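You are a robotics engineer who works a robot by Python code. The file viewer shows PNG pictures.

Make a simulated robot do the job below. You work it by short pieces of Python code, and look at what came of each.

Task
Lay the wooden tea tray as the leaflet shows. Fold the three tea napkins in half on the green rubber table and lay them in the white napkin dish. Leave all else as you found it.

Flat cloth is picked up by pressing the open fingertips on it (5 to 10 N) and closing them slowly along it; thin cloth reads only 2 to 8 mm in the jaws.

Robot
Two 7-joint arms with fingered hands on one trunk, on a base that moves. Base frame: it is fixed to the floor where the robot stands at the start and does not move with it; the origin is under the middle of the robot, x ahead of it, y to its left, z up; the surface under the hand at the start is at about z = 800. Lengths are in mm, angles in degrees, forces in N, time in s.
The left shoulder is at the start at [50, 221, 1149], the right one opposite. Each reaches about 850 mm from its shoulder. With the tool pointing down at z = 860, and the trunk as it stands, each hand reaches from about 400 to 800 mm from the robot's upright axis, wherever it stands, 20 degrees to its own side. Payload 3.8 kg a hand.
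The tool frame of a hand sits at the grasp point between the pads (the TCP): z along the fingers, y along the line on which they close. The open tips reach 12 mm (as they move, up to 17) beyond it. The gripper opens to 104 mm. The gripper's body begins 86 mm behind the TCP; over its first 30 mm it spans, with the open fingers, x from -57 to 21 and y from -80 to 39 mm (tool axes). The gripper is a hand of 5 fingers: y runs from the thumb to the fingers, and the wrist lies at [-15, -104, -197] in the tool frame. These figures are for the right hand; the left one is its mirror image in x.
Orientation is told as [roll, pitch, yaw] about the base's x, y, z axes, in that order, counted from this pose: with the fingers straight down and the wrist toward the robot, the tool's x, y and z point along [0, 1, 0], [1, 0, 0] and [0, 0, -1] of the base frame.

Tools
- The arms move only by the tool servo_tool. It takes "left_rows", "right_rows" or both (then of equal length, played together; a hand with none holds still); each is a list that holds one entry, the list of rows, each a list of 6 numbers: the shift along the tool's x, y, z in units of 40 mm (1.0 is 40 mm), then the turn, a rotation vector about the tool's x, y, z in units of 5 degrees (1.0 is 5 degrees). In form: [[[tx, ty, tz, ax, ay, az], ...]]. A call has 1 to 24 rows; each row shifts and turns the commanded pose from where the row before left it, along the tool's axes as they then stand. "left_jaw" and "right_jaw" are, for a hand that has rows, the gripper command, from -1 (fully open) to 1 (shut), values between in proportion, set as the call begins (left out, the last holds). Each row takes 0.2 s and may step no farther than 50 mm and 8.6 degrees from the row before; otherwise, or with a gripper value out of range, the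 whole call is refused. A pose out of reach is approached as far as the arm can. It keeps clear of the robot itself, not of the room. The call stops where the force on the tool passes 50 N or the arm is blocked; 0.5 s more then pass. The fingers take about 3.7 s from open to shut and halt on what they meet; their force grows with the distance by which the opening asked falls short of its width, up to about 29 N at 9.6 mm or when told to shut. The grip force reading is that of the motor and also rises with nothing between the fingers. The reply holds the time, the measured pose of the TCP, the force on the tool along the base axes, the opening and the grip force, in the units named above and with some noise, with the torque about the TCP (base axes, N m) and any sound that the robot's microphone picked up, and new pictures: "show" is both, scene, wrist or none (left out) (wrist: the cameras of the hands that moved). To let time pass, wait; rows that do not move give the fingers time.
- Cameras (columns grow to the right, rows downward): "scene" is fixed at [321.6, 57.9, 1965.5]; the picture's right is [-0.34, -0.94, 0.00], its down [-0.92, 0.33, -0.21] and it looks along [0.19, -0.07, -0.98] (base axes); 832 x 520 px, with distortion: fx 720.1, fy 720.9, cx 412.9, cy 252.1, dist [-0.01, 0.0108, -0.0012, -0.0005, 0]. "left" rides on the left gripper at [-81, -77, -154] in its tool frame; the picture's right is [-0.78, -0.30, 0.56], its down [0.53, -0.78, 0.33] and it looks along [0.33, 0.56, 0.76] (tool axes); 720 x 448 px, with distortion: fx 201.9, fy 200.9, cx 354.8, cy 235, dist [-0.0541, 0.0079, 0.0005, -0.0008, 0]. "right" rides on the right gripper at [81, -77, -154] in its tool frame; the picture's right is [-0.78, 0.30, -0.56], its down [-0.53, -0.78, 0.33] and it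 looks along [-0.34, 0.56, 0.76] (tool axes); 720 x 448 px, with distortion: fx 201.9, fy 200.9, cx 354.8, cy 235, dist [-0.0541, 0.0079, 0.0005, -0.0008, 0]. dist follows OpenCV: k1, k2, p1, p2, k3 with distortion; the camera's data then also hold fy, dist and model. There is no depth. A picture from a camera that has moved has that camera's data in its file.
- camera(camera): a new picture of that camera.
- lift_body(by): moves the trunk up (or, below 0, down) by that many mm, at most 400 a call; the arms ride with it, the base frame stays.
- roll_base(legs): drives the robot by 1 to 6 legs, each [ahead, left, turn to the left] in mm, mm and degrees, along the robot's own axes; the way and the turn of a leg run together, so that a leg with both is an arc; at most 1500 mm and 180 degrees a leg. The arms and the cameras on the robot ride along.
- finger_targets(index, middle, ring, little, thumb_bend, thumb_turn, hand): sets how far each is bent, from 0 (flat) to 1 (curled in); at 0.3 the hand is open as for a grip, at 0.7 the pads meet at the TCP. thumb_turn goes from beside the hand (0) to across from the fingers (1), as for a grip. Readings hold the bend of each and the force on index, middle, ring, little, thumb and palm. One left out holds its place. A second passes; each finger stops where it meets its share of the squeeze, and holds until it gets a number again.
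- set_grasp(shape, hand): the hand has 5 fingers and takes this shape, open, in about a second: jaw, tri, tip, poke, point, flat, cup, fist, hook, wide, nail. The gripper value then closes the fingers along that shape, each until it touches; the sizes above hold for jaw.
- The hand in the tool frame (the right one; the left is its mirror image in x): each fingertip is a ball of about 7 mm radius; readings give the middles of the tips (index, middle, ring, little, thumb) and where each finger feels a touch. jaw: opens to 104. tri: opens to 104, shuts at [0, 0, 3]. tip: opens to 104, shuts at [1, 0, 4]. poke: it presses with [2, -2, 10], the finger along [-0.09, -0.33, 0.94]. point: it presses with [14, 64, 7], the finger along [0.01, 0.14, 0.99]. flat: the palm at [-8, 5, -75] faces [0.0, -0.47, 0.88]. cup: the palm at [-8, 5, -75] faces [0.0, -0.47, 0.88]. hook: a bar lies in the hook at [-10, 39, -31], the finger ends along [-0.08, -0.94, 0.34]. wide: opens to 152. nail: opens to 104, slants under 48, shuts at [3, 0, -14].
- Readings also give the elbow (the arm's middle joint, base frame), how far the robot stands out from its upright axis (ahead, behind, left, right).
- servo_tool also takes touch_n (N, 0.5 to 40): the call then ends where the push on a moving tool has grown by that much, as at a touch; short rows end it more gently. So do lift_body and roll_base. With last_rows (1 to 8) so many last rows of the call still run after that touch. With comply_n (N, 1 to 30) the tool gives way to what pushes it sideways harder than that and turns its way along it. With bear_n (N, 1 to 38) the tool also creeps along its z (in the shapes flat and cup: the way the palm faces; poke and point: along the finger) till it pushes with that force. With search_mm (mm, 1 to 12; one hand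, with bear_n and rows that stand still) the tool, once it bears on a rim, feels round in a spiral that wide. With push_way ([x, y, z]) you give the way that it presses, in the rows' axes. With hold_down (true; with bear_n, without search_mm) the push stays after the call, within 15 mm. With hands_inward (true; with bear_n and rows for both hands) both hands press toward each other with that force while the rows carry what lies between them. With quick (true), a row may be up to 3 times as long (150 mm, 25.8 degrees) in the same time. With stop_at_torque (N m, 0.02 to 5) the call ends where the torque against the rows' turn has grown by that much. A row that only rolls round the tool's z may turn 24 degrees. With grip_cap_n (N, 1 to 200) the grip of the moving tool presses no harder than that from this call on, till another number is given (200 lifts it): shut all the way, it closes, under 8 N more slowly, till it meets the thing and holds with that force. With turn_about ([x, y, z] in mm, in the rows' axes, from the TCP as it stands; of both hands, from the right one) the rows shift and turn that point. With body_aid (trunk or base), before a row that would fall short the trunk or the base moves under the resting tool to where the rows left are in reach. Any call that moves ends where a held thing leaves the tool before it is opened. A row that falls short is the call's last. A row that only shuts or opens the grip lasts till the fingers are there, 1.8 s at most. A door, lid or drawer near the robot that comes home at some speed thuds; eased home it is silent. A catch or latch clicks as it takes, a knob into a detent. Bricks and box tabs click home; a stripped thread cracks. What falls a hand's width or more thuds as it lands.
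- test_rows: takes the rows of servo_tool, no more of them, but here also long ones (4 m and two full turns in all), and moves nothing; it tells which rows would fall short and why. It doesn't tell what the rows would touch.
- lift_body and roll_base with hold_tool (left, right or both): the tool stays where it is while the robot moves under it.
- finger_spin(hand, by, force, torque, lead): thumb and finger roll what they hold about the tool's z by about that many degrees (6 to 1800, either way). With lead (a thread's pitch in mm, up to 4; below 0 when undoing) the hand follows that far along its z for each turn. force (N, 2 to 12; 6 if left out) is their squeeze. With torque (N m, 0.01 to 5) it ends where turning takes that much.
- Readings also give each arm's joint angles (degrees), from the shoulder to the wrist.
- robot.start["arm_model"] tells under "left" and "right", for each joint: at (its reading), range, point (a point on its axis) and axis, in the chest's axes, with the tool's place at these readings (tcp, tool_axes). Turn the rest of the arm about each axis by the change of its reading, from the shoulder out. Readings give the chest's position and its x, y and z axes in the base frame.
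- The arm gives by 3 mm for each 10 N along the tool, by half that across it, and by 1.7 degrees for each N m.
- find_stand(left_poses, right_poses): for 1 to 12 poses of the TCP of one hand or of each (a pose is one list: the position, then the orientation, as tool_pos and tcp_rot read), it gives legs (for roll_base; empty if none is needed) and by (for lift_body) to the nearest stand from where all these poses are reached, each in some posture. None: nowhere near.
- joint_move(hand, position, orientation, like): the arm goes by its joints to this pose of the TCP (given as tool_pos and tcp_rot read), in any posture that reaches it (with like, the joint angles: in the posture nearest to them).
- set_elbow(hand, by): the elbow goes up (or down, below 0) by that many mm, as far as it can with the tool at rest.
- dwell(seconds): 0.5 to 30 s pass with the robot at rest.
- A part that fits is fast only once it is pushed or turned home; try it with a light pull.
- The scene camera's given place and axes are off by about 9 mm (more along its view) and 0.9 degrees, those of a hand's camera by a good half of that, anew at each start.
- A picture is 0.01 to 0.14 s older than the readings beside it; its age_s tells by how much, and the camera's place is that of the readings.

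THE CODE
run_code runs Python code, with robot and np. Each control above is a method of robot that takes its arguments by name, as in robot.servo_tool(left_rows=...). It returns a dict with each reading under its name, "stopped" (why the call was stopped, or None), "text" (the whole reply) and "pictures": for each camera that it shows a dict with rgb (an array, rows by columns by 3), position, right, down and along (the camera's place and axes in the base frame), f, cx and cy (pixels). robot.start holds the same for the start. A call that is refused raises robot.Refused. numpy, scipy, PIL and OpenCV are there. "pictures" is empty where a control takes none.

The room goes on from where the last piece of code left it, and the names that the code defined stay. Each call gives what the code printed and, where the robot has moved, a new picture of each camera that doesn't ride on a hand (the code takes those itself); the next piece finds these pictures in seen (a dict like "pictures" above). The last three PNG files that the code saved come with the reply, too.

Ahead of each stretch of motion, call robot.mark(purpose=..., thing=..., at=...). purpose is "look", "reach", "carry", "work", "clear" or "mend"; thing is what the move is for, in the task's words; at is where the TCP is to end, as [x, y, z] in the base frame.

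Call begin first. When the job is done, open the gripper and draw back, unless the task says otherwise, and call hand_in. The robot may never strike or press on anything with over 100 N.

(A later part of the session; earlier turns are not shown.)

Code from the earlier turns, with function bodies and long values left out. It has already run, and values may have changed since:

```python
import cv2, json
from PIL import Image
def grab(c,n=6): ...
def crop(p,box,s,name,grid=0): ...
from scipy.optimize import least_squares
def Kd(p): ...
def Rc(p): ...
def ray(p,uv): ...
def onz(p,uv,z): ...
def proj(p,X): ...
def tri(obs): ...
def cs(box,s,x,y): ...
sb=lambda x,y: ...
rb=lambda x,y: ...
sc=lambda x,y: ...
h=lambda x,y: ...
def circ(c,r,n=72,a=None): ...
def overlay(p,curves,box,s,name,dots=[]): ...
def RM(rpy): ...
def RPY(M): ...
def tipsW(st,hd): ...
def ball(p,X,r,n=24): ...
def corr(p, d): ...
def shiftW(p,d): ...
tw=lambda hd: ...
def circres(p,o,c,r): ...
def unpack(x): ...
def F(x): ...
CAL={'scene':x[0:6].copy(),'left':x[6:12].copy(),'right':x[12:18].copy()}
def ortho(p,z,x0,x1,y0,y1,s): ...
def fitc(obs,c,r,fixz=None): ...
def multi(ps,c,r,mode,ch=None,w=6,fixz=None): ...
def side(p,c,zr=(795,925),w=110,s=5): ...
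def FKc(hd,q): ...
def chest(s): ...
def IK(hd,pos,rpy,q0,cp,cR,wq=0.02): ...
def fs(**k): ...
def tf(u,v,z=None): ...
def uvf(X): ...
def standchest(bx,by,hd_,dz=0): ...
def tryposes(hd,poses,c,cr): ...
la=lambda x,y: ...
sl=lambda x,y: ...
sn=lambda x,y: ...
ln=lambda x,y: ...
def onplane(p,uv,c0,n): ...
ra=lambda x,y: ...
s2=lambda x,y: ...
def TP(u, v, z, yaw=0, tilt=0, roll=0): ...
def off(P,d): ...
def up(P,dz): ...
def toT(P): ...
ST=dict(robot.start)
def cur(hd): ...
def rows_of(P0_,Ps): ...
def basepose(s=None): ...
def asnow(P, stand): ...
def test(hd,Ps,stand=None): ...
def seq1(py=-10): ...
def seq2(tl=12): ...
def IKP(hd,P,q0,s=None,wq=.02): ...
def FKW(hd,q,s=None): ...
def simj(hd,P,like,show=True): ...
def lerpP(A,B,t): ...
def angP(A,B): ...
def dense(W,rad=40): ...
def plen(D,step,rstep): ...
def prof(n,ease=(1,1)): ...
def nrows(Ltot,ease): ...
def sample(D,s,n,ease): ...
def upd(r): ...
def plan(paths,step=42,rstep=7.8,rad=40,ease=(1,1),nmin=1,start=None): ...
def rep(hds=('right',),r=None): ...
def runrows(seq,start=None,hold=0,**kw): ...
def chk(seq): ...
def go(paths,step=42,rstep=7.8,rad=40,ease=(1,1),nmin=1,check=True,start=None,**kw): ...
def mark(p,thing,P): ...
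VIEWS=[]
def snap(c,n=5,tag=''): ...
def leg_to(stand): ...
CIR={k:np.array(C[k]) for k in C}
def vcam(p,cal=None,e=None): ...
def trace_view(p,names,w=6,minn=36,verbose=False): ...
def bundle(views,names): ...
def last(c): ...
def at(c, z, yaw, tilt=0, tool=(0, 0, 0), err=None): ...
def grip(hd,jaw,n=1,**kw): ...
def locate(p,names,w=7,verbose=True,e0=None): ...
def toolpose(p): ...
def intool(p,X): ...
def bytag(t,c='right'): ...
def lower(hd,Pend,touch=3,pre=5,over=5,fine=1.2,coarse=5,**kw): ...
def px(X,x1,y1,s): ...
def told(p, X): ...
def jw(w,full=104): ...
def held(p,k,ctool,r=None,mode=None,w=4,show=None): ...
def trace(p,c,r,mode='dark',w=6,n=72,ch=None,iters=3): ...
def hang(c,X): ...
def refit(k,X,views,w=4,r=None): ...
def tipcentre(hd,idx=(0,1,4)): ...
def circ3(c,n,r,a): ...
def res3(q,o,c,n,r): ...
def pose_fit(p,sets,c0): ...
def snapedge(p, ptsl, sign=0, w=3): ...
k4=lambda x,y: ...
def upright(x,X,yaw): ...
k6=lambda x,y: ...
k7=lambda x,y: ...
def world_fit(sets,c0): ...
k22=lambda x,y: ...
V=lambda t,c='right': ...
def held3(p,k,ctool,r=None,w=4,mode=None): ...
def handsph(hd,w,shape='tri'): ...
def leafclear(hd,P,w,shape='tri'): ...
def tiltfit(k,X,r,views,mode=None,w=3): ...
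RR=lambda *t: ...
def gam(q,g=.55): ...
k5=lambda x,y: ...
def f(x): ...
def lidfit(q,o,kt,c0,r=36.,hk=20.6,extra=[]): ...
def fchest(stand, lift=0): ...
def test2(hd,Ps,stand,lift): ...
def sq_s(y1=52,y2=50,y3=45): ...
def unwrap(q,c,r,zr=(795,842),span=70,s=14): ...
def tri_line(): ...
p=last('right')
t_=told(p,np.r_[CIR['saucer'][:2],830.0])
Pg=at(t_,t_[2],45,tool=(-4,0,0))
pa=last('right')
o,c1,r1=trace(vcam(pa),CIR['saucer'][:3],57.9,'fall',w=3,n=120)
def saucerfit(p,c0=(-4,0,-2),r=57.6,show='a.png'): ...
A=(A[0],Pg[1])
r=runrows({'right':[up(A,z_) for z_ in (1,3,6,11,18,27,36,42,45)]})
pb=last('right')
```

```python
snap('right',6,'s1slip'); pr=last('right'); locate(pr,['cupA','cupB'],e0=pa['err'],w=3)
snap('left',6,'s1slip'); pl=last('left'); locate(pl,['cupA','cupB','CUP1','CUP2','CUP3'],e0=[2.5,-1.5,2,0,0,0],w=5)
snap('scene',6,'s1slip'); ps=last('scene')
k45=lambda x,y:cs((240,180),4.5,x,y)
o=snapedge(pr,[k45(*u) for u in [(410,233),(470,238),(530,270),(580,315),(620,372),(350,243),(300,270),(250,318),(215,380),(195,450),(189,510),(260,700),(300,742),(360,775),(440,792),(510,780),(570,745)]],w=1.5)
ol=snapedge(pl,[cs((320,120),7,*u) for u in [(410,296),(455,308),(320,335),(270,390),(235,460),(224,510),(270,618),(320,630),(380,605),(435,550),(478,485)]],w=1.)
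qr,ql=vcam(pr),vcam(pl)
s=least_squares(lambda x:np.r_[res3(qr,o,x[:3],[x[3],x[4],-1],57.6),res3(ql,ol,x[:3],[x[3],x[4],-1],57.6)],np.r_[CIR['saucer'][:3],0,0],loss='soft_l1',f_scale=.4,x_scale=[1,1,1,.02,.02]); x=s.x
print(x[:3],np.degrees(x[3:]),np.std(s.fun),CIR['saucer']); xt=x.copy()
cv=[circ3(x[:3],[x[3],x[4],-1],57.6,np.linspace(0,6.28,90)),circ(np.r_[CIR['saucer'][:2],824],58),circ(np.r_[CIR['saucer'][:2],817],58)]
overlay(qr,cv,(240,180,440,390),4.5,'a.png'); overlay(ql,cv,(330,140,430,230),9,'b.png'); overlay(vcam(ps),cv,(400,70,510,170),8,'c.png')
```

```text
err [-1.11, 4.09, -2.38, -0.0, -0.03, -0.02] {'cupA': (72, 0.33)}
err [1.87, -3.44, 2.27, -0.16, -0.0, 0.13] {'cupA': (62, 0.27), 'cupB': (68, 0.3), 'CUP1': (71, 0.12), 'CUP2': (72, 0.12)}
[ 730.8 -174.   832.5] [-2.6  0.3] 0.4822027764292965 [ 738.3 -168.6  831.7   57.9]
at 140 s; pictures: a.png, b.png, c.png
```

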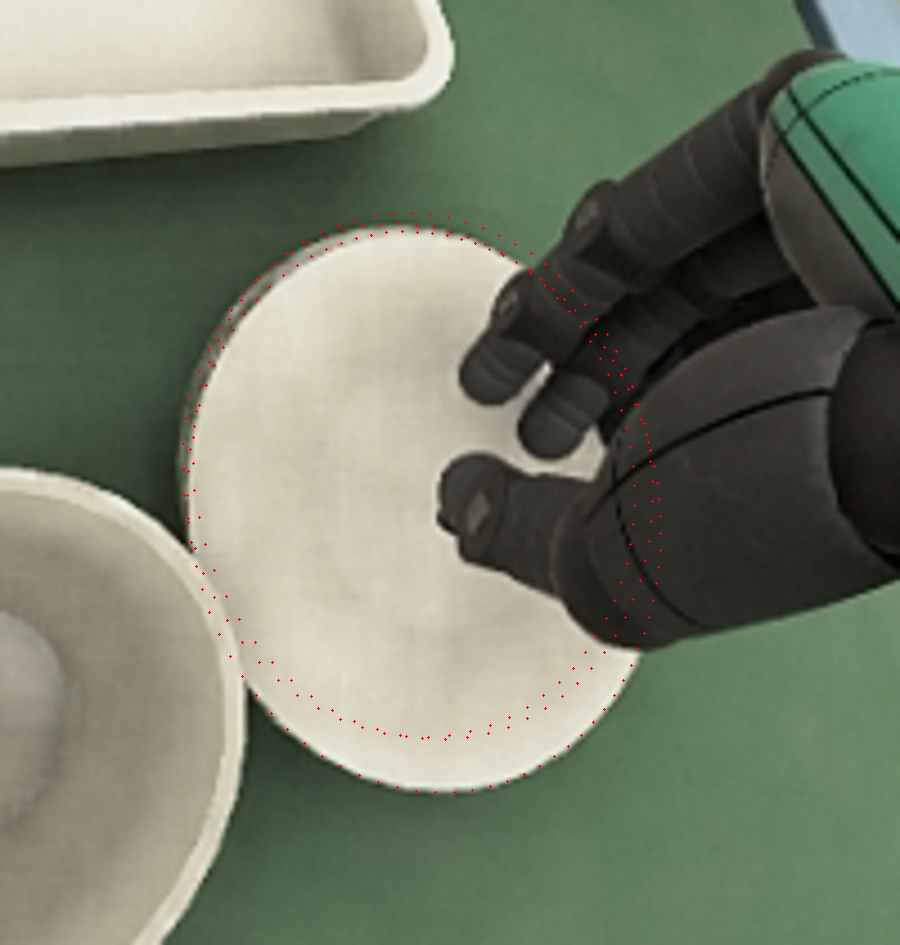

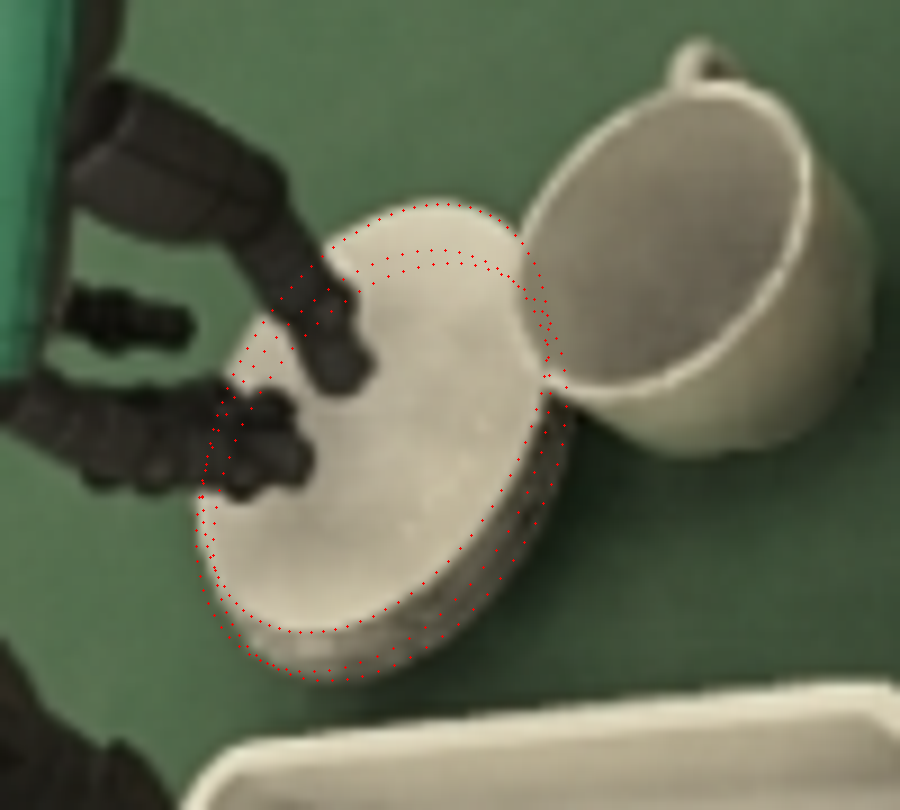

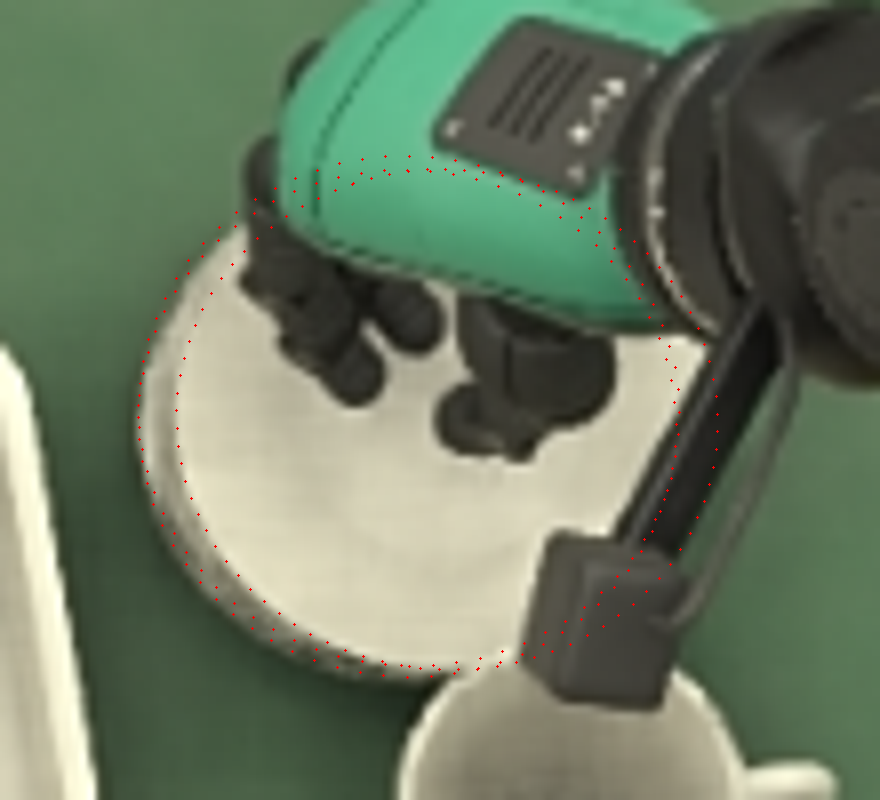

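```python
def atM(X,M,tool): return (np.array(X,float)-M@np.array(tool,float),M)
e_=dict(pa); t_=told(pa,np.r_[CIR['saucer'][:2],829.0]); Ms=TP(0,0,0,45,1.4,3)[1]; Pg=atM(t_,Ms,(-4,-0.5,0)); print(toT(Pg))
A=cur('right'); mark('mend','saucer',Pg)
r=runrows({'right':[lerpP(A,up(Pg,24),(i+1)/15) for i in range(15)]},right_jaw=-0.86); print(ST['right_fingertips'])
assert ST['right_width']>132
r=go({'right':[Pg]},step=10); print(ST['right_fingertips'])
r=grip('right',1,n=2,grip_cap_n=4); print(r.get('right_touch'),ST['right_torque'])
snap('right',5,'s1held'); pb=last('right'); pb['err']=pa['err'].copy(); xs=saucerfit(pb); P=toolpose(pb); print(P[0]+P[1]@xs[:3],'tips',(P[0]+np.array(ST['right_fingertips'])@P[1].T)[:,2])
```

```text
[755.5 -37.6 830.4  45.    1.4   3. ]
right T [756.2 -37.2 854.8  45.2   1.4   3. ] F [0.5 0.1 0. ] w 142.0 gf 0.0 ff [0.1, 0.0, 0.0, 0.0, 0.0, 0.1] q [76, 10, -52, 37, 72, -58, -31]
t 143.1 stopped: None {'left_touch': [[-7.1, 35.1, 3.6], [7.1, 36.6, 4.5], None, None, [-0.6, -32.1, 3.4]], "right joints allow a turn about the tool's z of": [90.0, -10.0]}
[[5.6, 77.0, -9.2], [-11.0, 77.9, -7.7], [-28.1, 78.0, -11.6], [-45.0, 73.7, -32.8], [-0.6, -78.3, -10.5]]
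right T [755.4 -38.2 830.3  44.7   1.3   3. ] F [0.4 0.  0. ] w 142.0 gf 0.0 ff [0.1, 0.1, 0.1, 0.1, 0.0, 0.0] q [75, 9, -52, 34, 72, -56, -33]
t 144.6 stopped: None {'left_touch': [[-8.2, 34.9, 3.7], [7.6, 36.8, 3.9], None, None, [-1.5, -31.8, 3.0]], "right joints allow a turn about the tool's z of": [90.0, 0.0]}
[[5.6, 77.0, -9.2], [-11.0, 77.9, -7.7], [-28.1, 78.0, -11.6], [-45.0, 73.7, -32.8], [-0.6, -78.3, -10.5]]
right T [755.3 -37.8 831.4  44.7   1.3   3. ] F [0.3 0.  2. ] w 107.8 gf 3.6 ff [2.5, 1.3, 1.4, 0.0, 5.6, 0.0] q [75, 9, -52, 34, 72, -56, -33]
t 146.8 stopped: None {'left_mean force': [0.09, 0.22, -1.21], 'left_touch': [[-8.4, 35.0, 3.5], [7.5, 37.4, 4.4], None, None, [-1.2, -31.8, 3.2]], 'right_mean force': [0.46, 0.04, 0.51], 'right_touch': [[5.9, 52.5, 2.4], [-9.9, 53.9, 2.2], [-27.0, 50.3, 0.0], None, [-0.1, -59.1, -0.3]], "right joints allow a turn about the tool's z of": [90.0, 0.0]}
 tips [[5.4, 57.7, 2.7], [-10.6, 59.0, 3.2], [-28.8, 56.1, 0.1], [-42.7, 54.3, -17.4], [0.6, -64.6, -0.7]]
[[5.9, 52.5, 2.4], [-9.9, 53.9, 2.2], [-27.0, 50.3, 0.0], None, [-0.1, -59.1, -0.3]] [-0.04, 0.11, 0.03]
n 71 fixz [-4.2 -4.6 -2.1] 57.5
centre [-4.1 -4.7 -2.9] tilt deg (axis toward x,y) [-3.  -2.6] rms 0.22
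[ 734.7 -171.4  832.7] tips [829.5 828.3 830.4 847.1 829. ]
at 147 s; pictures: scene, a.png
```

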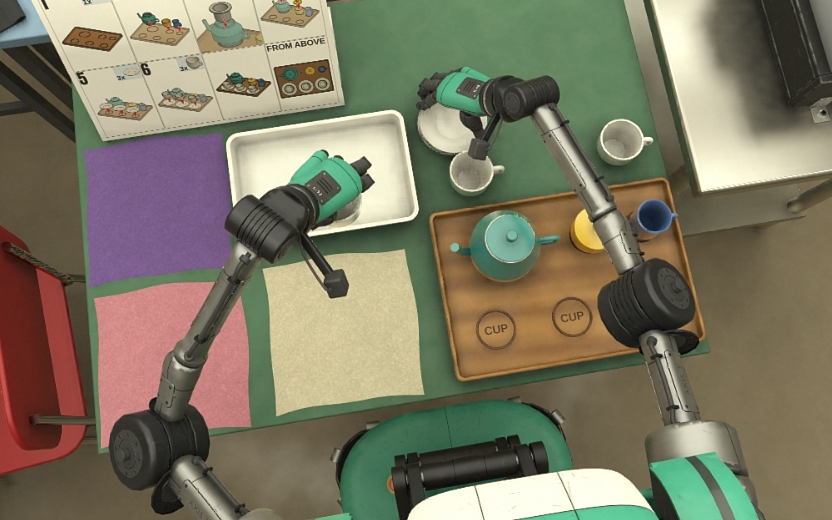

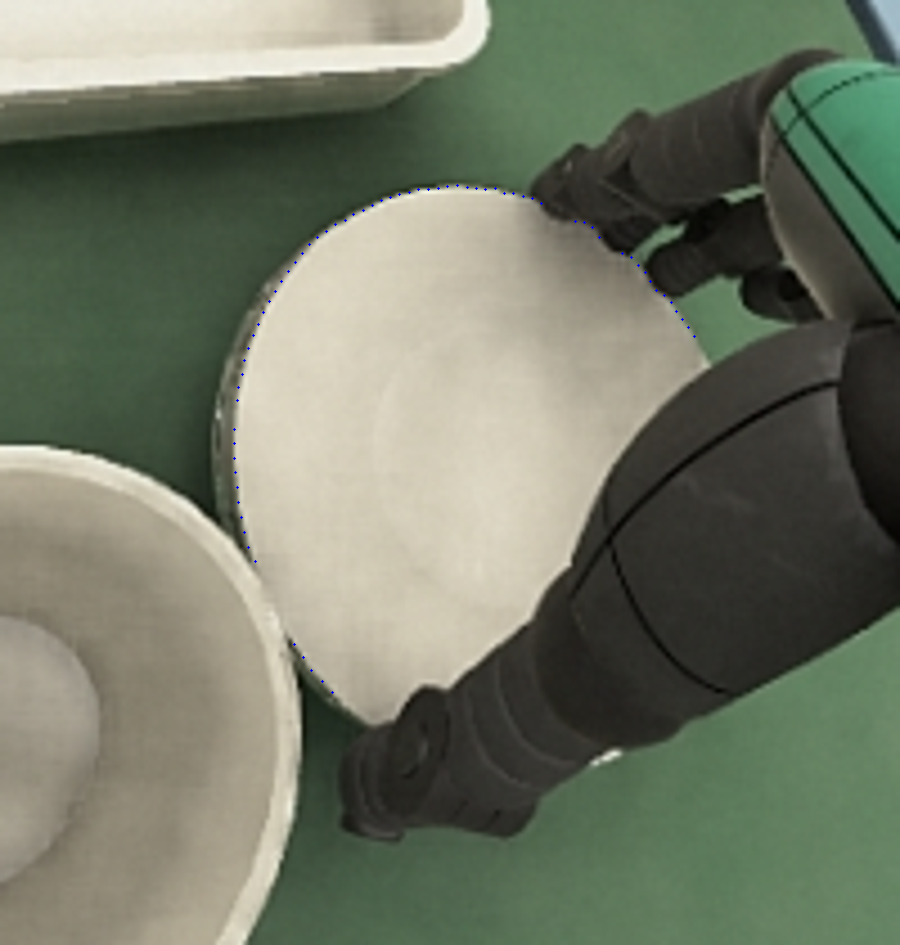

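```python
A=cur('right'); A=(A[0],Ms); mark('carry','saucer',up(A,8))
r=runrows({'right':[up(A,z_) for z_ in (.8,2,3.5,5.5,7.5,9)]},hold=2); print(ST['right_fingertips'],r.get('right_touch'),ST['right_torque'])
snap('right',5,'s1up'); pb=last('right'); pb['err']=pa['err'].copy(); xs=saucerfit(pb,c0=(-4,-4,-3)); P=toolpose(pb); print(P[0]+P[1]@xs[:3])
snap('left',6,'s1up'); crop(last('left'),(330,140,430,230),9,'b.png')
```

```text
right T [755.  -37.7 839.3  45.2   1.2   3. ] F [ 0.5  0.1 -1. ] w 110.5 gf 4.0 ff [1.7, 1.9, 1.3, 0.0, 5.0, 0.0] q [75, 9, -52, 35, 72, -57, -32]
t 148.7 stopped: None {'left_mean force': [0.05, 0.21, -1.18], 'left_touch': [[-8.2, 35.2, 4.5], [6.9, 37.6, 4.0], None, None, [-0.4, -32.6, 3.0]], 'right_mean force': [0.47, 0.1, -1.03], 'right_touch': [[5.4, 53.0, 2.3], [-9.7, 54.2, 3.9], [-26.4, 51.9, 0.2], None, [-1.0, -57.8, 0.2]], "right joints allow a turn about the tool's z of": [90.0, 0.0]}
[[5.7, 59.0, 1.8], [-10.9, 59.6, 3.8], [-26.3, 56.9, 0.5], [-42.7, 54.3, -17.4], [0.2, -63.7, -0.7]] [[5.4, 53.0, 2.3], [-9.7, 54.2, 3.9], [-26.4, 51.9, 0.2], None, [-1.0, -57.8, 0.2]] [-0.03, 0.06, 0.03]
n 78 fixz [-3.6 -3.8 -3. ] 56.5
centre [-4.8 -3.7 -2.1] tilt deg (axis toward x,y) [-1.1 -1.9] rms 0.41
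[ 735.7 -171.2  839.9]
at 149 s; pictures: scene, a.png, b.png
```

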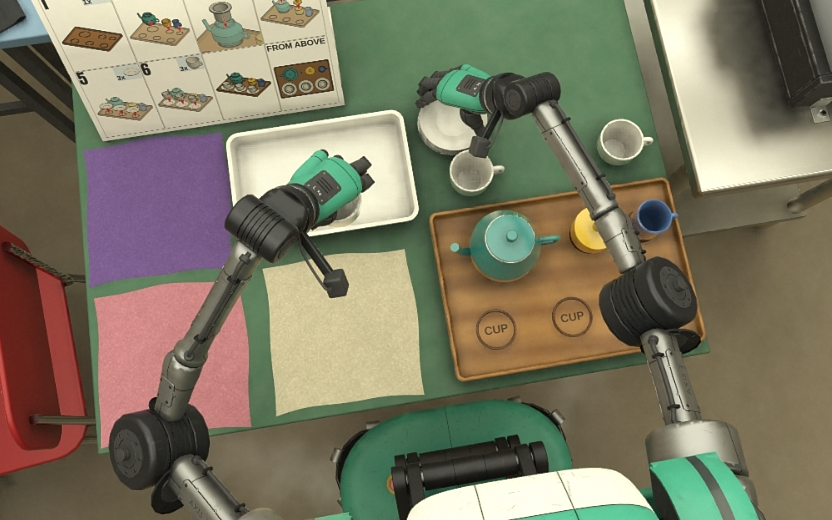

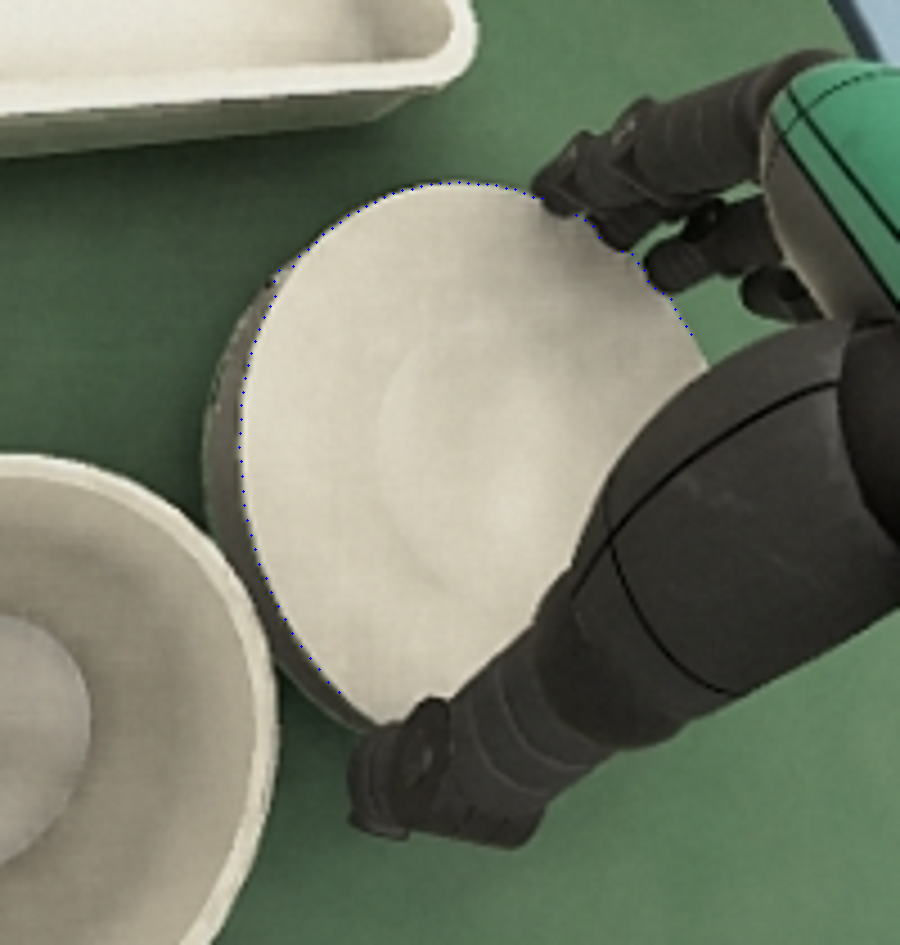

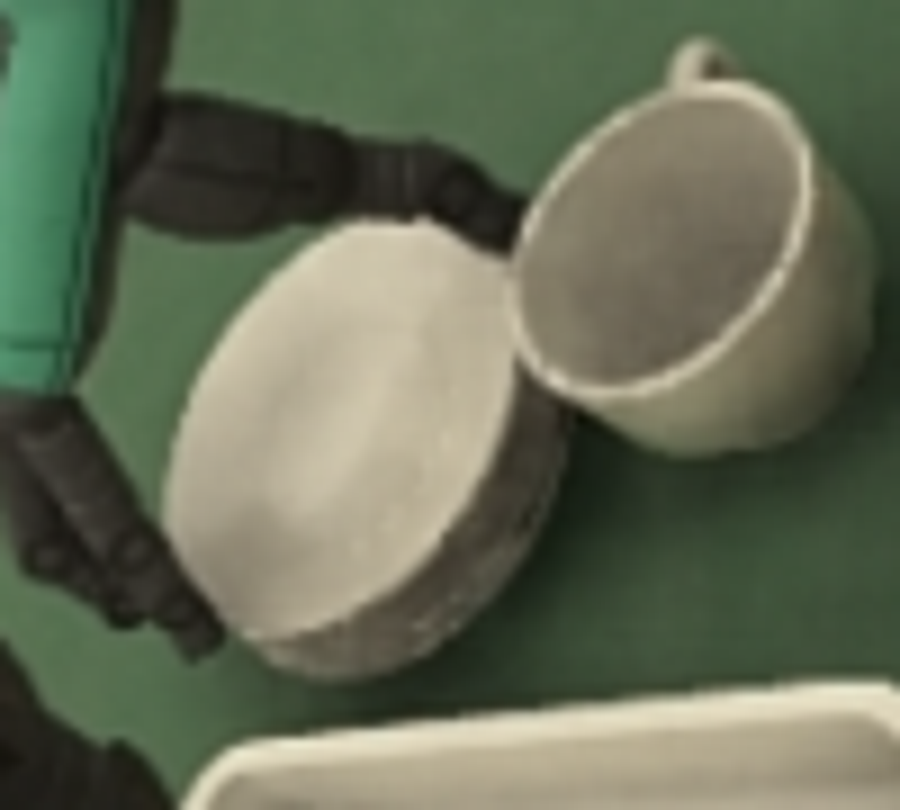

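```python
def sfit(tag,c0=(-4,-4,-2.5),show=None):
    snap('right',4,tag); pb=last('right'); pb['err']=pa['err'].copy(); return saucerfit(pb,c0=c0,show=show)
mark('carry','saucer',cur('right'))
r=upd(robot.dwell(seconds=3)); rep(['right'],r); print(ST['right_fingertips'])
x1=sfit('creep1',show='a.png')
```

```text
right T [755.  -37.7 839.2  45.2   1.2   3. ] F [ 0.5  0.1 -1. ] w 110.4 gf 3.7 ff [1.5, 2.0, 1.5, 0.0, 5.0, 0.1] q [75, 9, -52, 35, 72, -57, -32]
t 151.7 stopped: None {'left_mean force': [0.06, 0.2, -1.21], 'left_touch': [[-8.9, 34.8, 4.2], [6.6, 37.5, 4.0], None, None, [-1.1, -31.8, 3.2]], 'right_mean force': [0.5, 0.1, -1.0], 'right_touch': [[5.5, 52.4, 1.2], [-10.7, 54.0, 3.5], [-27.3, 51.0, 1.1], None, [-1.6, -58.4, 0.0]]}
[[6.9, 58.9, 2.7], [-10.9, 59.6, 3.8], [-27.9, 55.7, 0.1], [-42.7, 54.3, -17.4], [0.2, -63.7, -0.7]]
n 77 fixz [-3.5 -4.  -2.5] 56.7
centre [-4.6 -3.9 -1.7] tilt deg (axis toward x,y) [-1.2 -1.8] rms 0.32
at 152 s; pictures: scene, a.png
```

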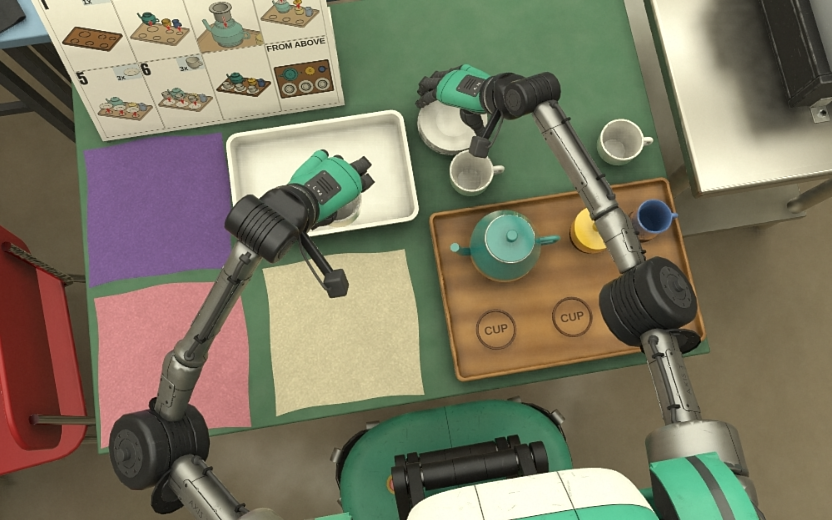

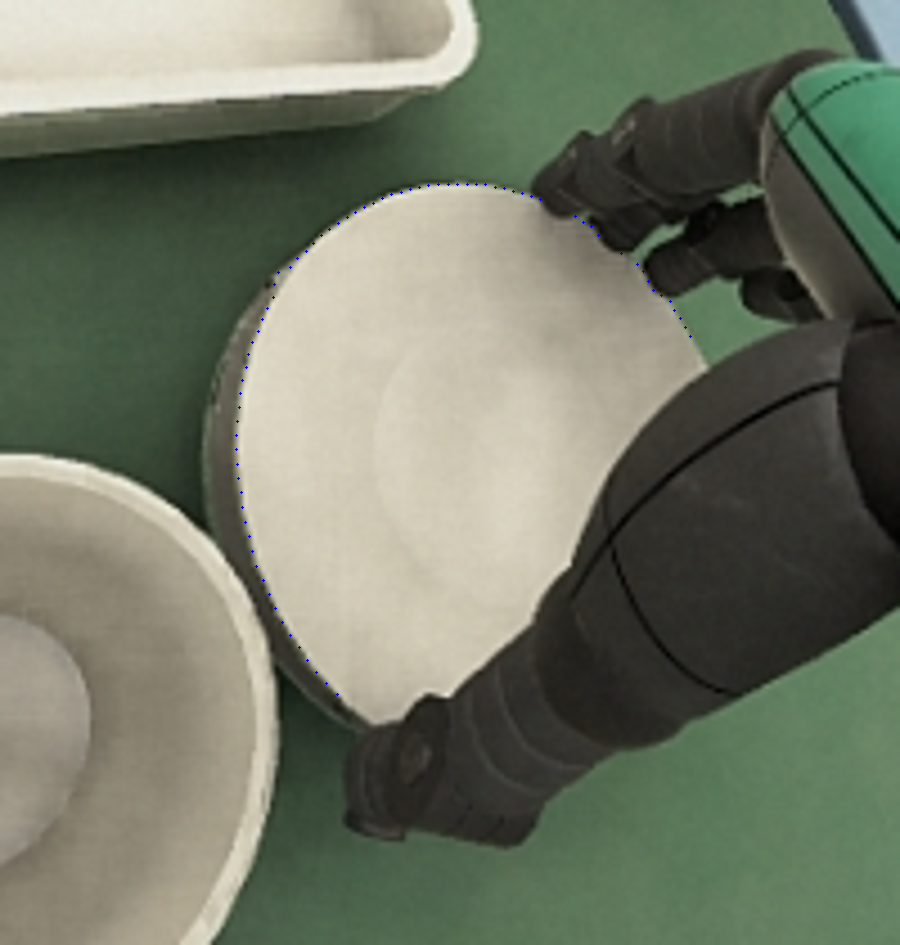

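```python
import inspect
sc=snap('scene',4,'s_ctx'); Image.fromarray(sc['rgb']).resize((1664,1040),Image.BICUBIC).save('s.png')
x=sfit('ctx0',show='a.png'); print(np.round(x,3))
Image.fromarray(last('right')['rgb']).resize((1440,896),Image.BICUBIC).save('b.png')
rep(['right','left']); print(ST.keys())
print(ST['right_fingertips'])
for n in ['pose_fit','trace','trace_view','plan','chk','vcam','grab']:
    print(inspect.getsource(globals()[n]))
```

```text
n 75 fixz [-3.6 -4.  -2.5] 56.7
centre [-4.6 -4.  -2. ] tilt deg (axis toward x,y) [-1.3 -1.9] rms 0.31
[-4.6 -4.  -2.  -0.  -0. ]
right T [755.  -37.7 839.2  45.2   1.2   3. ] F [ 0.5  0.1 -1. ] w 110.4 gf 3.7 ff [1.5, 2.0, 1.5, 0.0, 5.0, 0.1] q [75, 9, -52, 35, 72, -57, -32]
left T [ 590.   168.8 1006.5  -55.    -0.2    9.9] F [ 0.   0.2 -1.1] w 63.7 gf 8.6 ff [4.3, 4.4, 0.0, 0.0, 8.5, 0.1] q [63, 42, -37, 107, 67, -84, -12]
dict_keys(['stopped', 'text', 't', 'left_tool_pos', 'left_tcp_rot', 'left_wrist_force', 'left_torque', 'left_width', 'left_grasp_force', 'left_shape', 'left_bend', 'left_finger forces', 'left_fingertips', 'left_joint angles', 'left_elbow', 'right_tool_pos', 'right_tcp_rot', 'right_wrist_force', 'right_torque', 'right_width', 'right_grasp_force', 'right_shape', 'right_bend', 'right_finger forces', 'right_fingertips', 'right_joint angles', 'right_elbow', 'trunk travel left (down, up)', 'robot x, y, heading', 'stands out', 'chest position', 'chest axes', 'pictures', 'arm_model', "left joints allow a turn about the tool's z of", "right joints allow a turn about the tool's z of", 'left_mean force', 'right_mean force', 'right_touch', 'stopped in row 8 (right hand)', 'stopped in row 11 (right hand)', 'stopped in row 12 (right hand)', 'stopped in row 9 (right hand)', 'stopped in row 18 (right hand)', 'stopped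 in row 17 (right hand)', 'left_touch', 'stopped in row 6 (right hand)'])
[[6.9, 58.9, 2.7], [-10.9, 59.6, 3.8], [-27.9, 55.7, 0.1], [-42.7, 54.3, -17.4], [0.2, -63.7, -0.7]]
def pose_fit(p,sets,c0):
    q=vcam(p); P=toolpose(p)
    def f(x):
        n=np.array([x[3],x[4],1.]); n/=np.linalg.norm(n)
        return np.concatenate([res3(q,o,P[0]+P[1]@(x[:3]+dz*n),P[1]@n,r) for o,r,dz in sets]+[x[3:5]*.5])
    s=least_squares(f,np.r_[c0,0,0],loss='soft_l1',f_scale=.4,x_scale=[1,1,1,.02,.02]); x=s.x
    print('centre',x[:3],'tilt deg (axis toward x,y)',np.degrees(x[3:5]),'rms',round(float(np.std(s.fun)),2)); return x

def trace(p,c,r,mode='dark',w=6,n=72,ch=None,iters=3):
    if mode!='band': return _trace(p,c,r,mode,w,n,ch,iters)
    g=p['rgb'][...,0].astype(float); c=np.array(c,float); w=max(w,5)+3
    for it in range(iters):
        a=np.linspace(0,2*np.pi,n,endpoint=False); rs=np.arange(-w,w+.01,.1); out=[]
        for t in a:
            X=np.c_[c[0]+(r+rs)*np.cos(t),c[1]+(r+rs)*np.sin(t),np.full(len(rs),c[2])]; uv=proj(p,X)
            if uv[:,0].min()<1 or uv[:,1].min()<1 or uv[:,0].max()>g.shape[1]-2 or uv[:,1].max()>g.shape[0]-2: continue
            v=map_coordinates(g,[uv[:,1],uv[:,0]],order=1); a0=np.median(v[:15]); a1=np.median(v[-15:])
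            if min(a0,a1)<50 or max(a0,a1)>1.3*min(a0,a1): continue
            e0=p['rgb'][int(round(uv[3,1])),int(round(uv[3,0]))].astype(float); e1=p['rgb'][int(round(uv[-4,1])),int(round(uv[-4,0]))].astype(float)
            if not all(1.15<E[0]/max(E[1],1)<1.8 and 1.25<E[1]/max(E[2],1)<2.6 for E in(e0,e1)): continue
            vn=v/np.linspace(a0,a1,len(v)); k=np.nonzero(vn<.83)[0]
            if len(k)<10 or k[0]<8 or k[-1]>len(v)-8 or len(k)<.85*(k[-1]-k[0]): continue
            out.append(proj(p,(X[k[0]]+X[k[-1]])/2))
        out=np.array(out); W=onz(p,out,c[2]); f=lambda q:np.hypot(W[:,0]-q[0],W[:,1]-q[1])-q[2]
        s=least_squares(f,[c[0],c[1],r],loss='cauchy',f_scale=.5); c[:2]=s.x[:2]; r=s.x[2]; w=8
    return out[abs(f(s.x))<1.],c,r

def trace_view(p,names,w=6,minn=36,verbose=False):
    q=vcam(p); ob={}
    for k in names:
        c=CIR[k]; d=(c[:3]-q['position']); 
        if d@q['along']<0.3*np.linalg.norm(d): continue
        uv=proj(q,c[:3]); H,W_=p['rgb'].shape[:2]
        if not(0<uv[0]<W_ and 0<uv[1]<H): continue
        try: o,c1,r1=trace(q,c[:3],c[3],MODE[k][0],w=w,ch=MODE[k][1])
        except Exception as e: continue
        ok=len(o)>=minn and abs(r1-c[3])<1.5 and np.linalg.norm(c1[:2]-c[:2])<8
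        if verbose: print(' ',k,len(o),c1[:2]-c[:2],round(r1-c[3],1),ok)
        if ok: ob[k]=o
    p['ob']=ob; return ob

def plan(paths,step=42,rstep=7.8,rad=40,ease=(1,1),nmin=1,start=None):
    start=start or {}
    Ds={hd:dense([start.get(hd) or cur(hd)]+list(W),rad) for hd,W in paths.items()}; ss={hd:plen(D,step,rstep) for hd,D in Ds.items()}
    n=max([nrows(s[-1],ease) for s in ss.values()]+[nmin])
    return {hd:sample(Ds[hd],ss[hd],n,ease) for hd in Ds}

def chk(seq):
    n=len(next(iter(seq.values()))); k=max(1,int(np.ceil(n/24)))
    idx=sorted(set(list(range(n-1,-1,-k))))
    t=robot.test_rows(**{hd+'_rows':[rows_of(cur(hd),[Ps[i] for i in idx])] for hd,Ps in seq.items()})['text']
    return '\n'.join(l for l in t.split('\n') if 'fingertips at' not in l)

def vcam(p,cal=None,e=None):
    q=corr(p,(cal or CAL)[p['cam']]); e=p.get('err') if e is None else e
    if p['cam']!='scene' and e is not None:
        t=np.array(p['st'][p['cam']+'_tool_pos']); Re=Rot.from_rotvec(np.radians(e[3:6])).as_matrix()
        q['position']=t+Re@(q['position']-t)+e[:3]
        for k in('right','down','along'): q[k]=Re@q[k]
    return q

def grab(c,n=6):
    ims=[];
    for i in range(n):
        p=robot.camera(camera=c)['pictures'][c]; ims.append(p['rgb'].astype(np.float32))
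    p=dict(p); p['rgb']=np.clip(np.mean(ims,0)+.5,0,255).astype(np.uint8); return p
at 152 s; pictures: s.png, a.png, b.png
```

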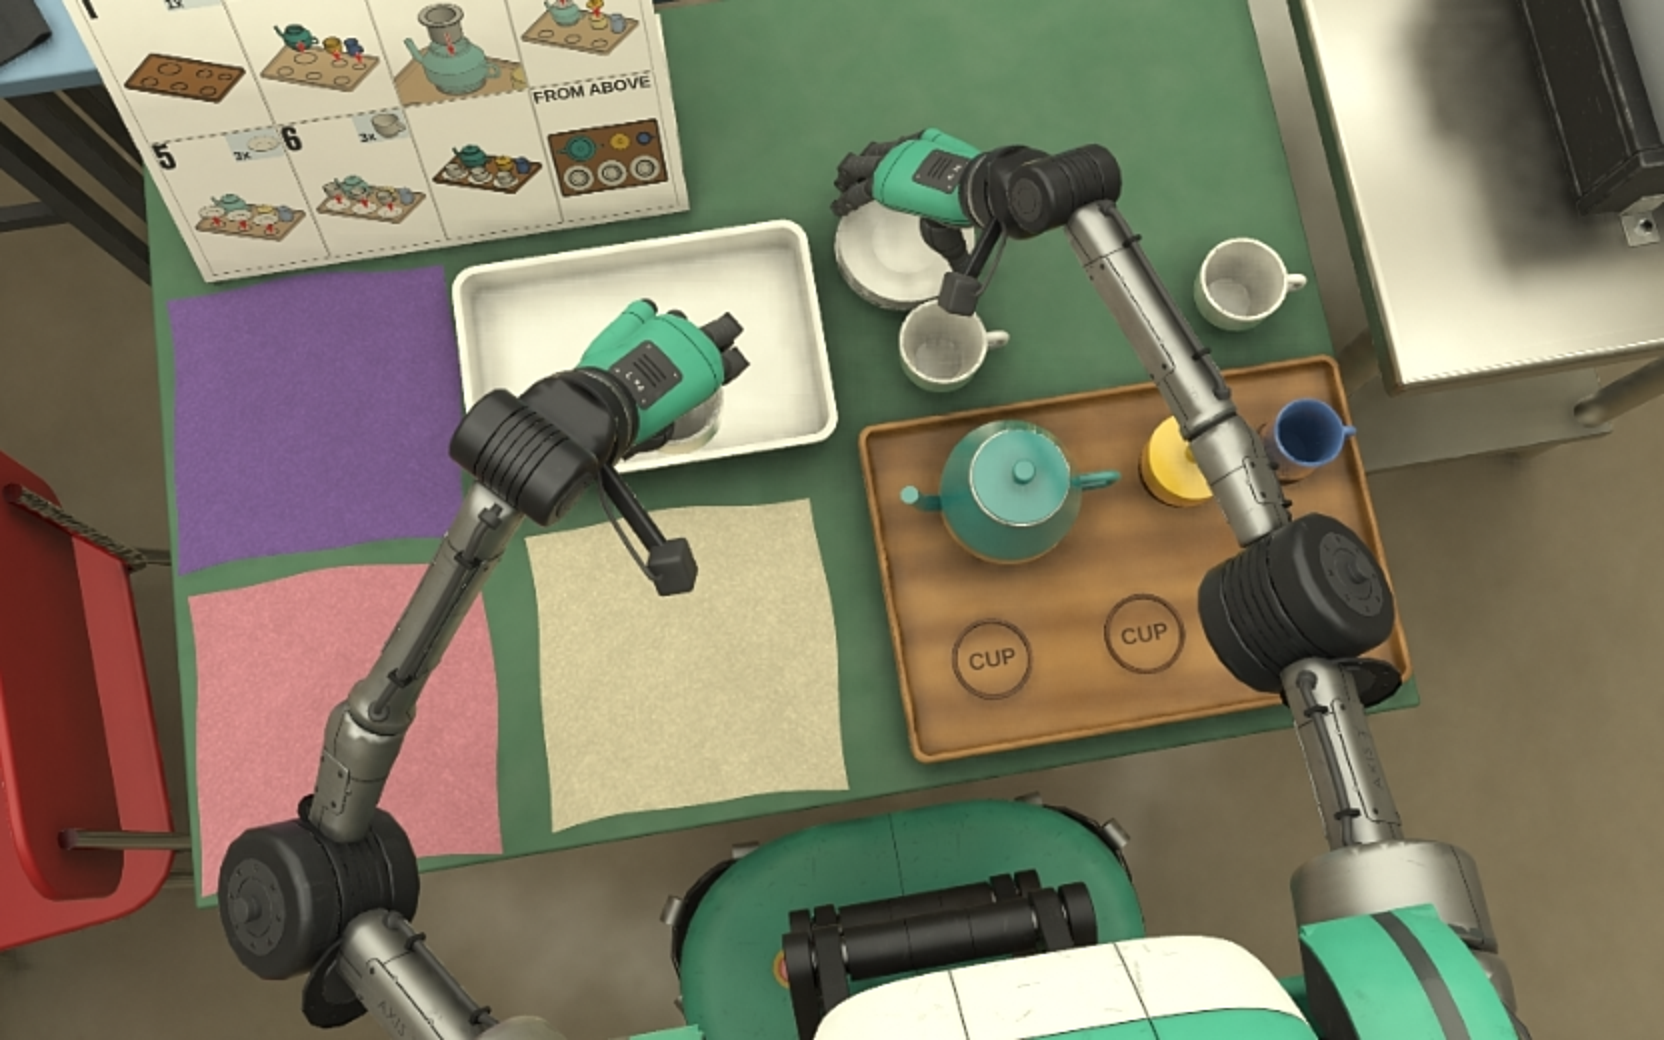

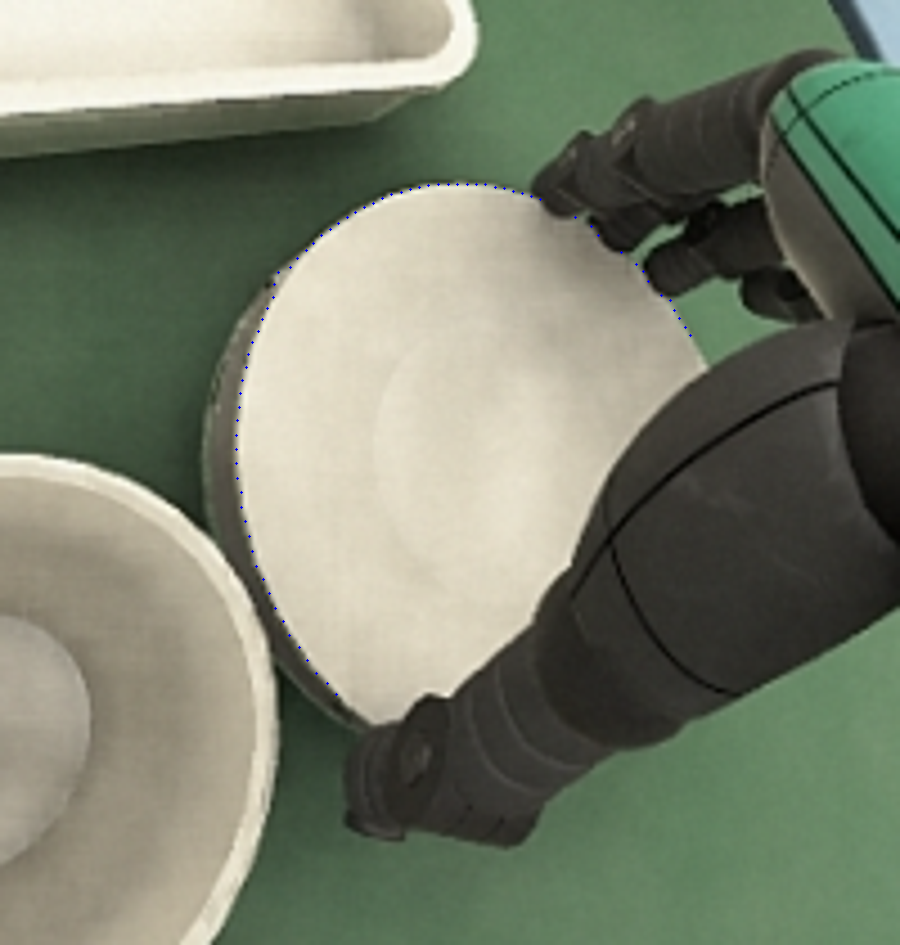

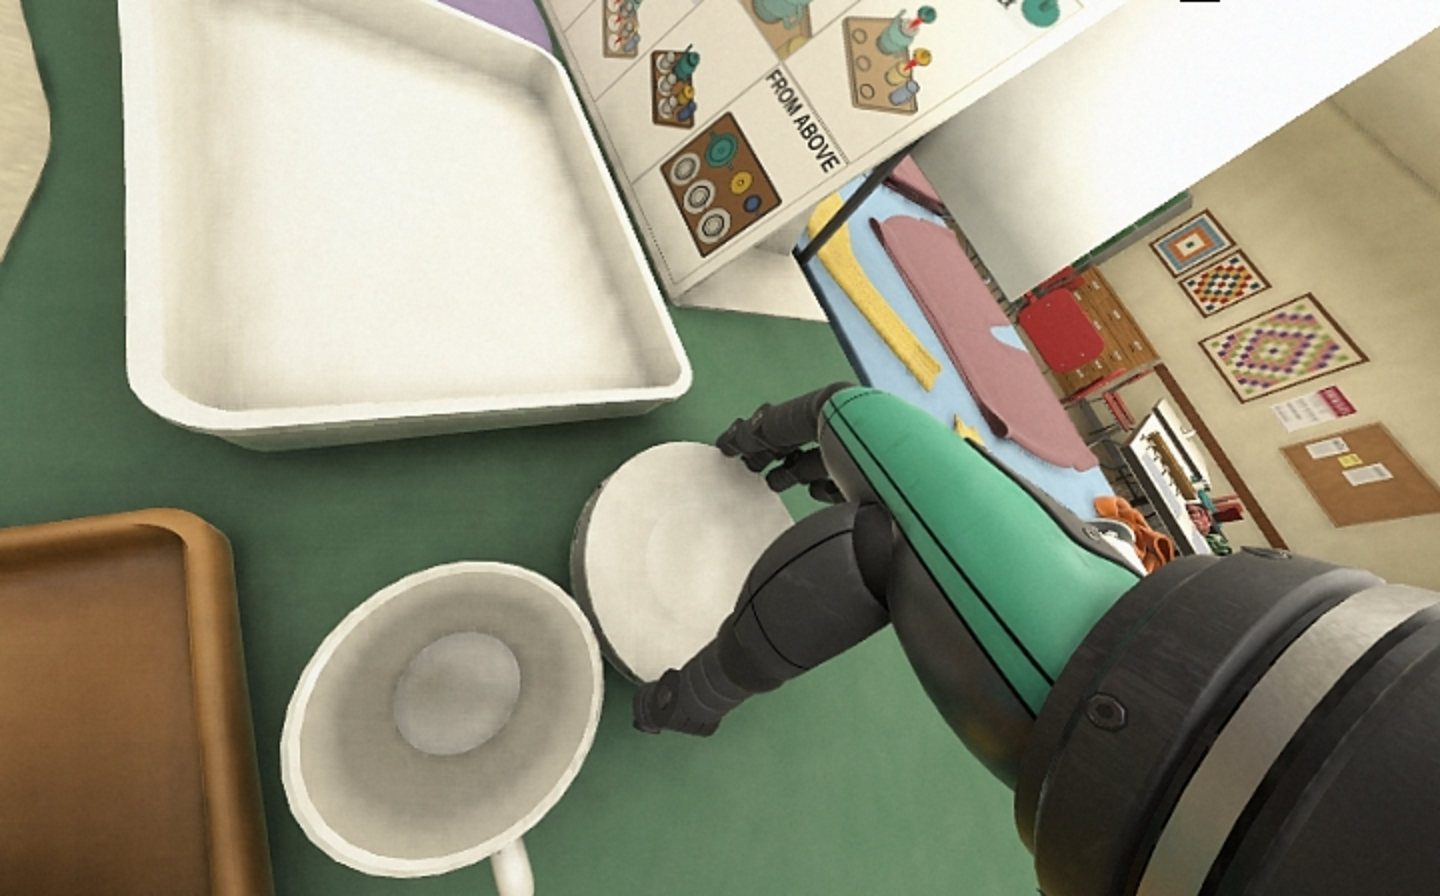

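```python
xs1=x.copy()
X2=np.r_[CIR['CUP2'][:2],825.]
Pc2=upright(xs1,X2,50); print(toT(Pc2))
mark('carry','saucer',Pc2)
A=cur('right')
r=runrows({'right':[up(A,1.5*i) for i in range(1,6)]},right_jaw=1,grip_cap_n=6)
print(ST['right_fingertips'])
x=sfit('ctx1',show='a.png')
```

```text
[ 393.1 -170.1  823.2   50.     1.9    1.3]
right T [755.  -38.6 843.3  45.2   1.2   3. ] F [ 0.3  0.1 -0.1] w 90.7 gf 0.0 ff [0.0, 0.0, 0.0, 0.0, 0.0, 0.0] q [75, 10, -52, 36, 72, -58, -32]
t 152.7 stopped: stopped in row 4 (right hand): the held thing left the tool; the commanded pose is now the measured one {'left_touch': [[-7.0, 34.7, 3.9], [7.0, 37.1, 4.0], None, None, [-1.4, -31.9, 2.6]], "right joints allow a turn about the tool's z of": [90.0, -10.0], 'stopped in row 4 (right hand)': 'the held thing left the tool; the commanded pose is now the measured one'}
[[5.9, 50.8, 4.4], [-10.8, 51.0, 4.1], [-27.0, 51.7, 0.0], [-42.7, 55.0, -18.0], [0.5, -58.9, 1.8]]
n 44 fixz [-3.  -6.7 -2.5] 56.6
centre [-5.  -5.   2.1] tilt deg (axis toward x,y) [-4.1 -0.5] rms 0.64
at 153 s; pictures: scene, a.png
```

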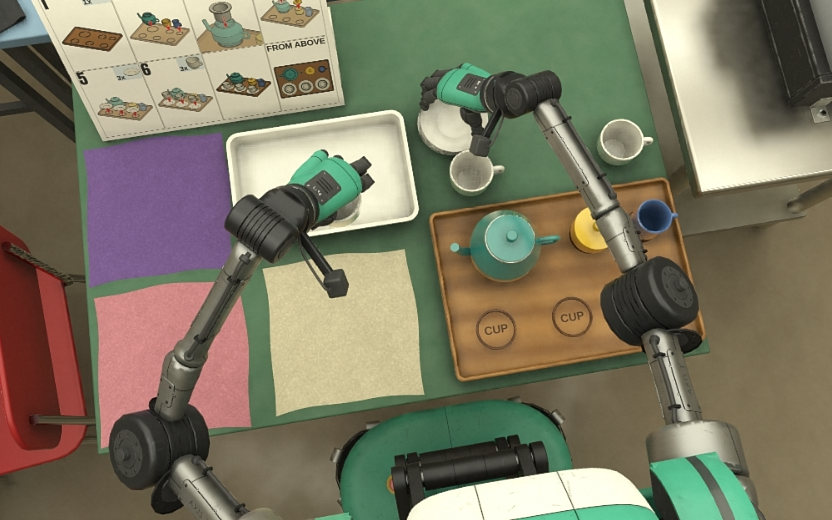

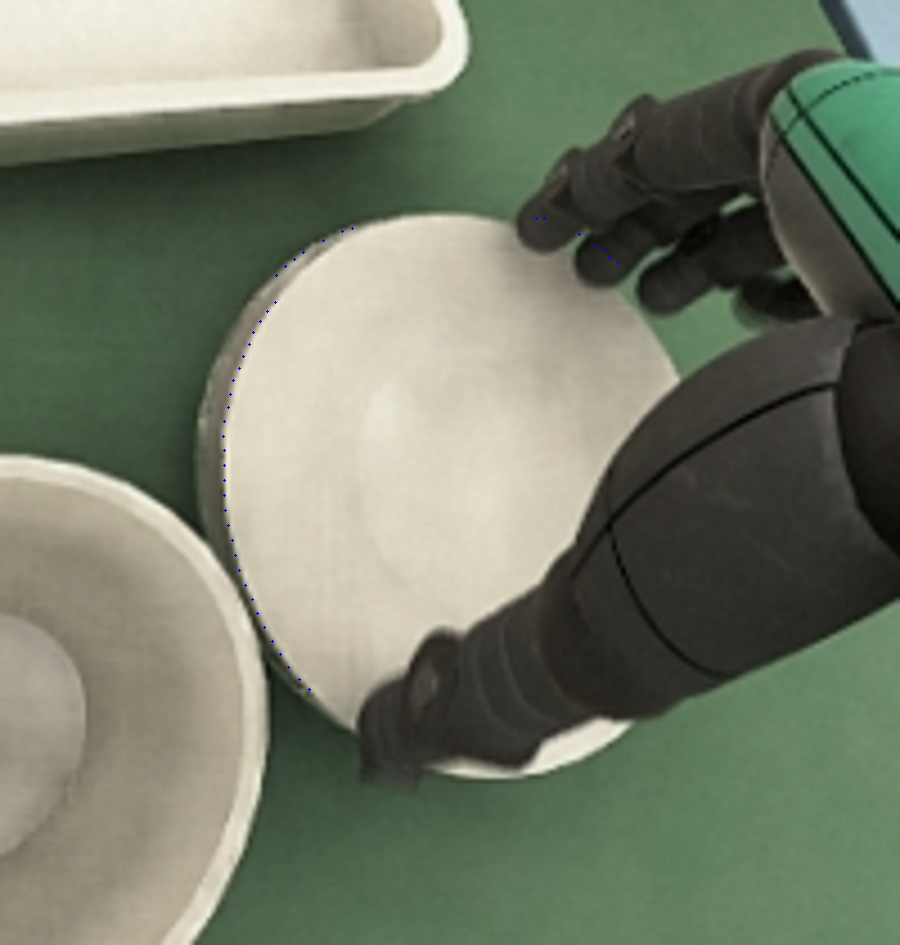

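```python
def toolplane(p,x0,y0=-110,y1=110,z0=-90,z1=30,s=6):
    # picture warped onto the tool plane x=x0 (y to the right, z down)
    q=corr(p,CAL[p['cam']]); hd=p['cam']; t=np.array(p['st'][hd+'_tool_pos'],float); M=RM(p['st'][hd+'_tcp_rot'])
    ys=np.arange(y0,y1,1/s); zs=np.arange(z0,z1,1/s); Z,Y=np.meshgrid(zs,ys,indexing='ij')
    W=t+np.c_[np.full(Y.size,x0),Y.ravel(),Z.ravel()]@M.T; uv=proj(q,W).reshape(*Y.shape,2).astype(np.float32)
    im=cv2.remap((255*(p['rgb']/255.)**.55).astype(np.uint8),uv[...,0],uv[...,1],cv2.INTER_CUBIC)
    for z in range(z0,z1,10): im[int((z-z0)*s),::6]=(255,255,0); cv2.putText(im,str(z),(2,int((z-z0)*s)-2),0,.4,(255,0,0),1)
    for y in range(y0,y1,10): im[::6,int((y-y0)*s)]=(255,255,0); cv2.putText(im,str(y),(int((y-y0)*s)+2,12),0,.4,(255,0,0),1)
    for T_ in p['st'][hd+'_fingertips']: cv2.circle(im,(int((T_[1]-y0)*s),int((T_[2]-z0)*s)),3,(255,0,0),-1)
    return im
p0=[p for p in VIEWS if p['tag']=='ctx0'][0]
Image.fromarray(np.vstack([toolplane(p0,0.),toolplane(p0,9.)])).save('a.png')
snap('left',4,'slip2'); pl=last('left'); Image.fromarray(pl['rgb']).resize((1440,896),Image.BICUBIC).save('b.png')
snap('right',4,'slip2'); crop(last('right'),(240,170,440,390),4.5,'c.png')
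```

```text
at 156 s; pictures: a.png, b.png, c.png
```

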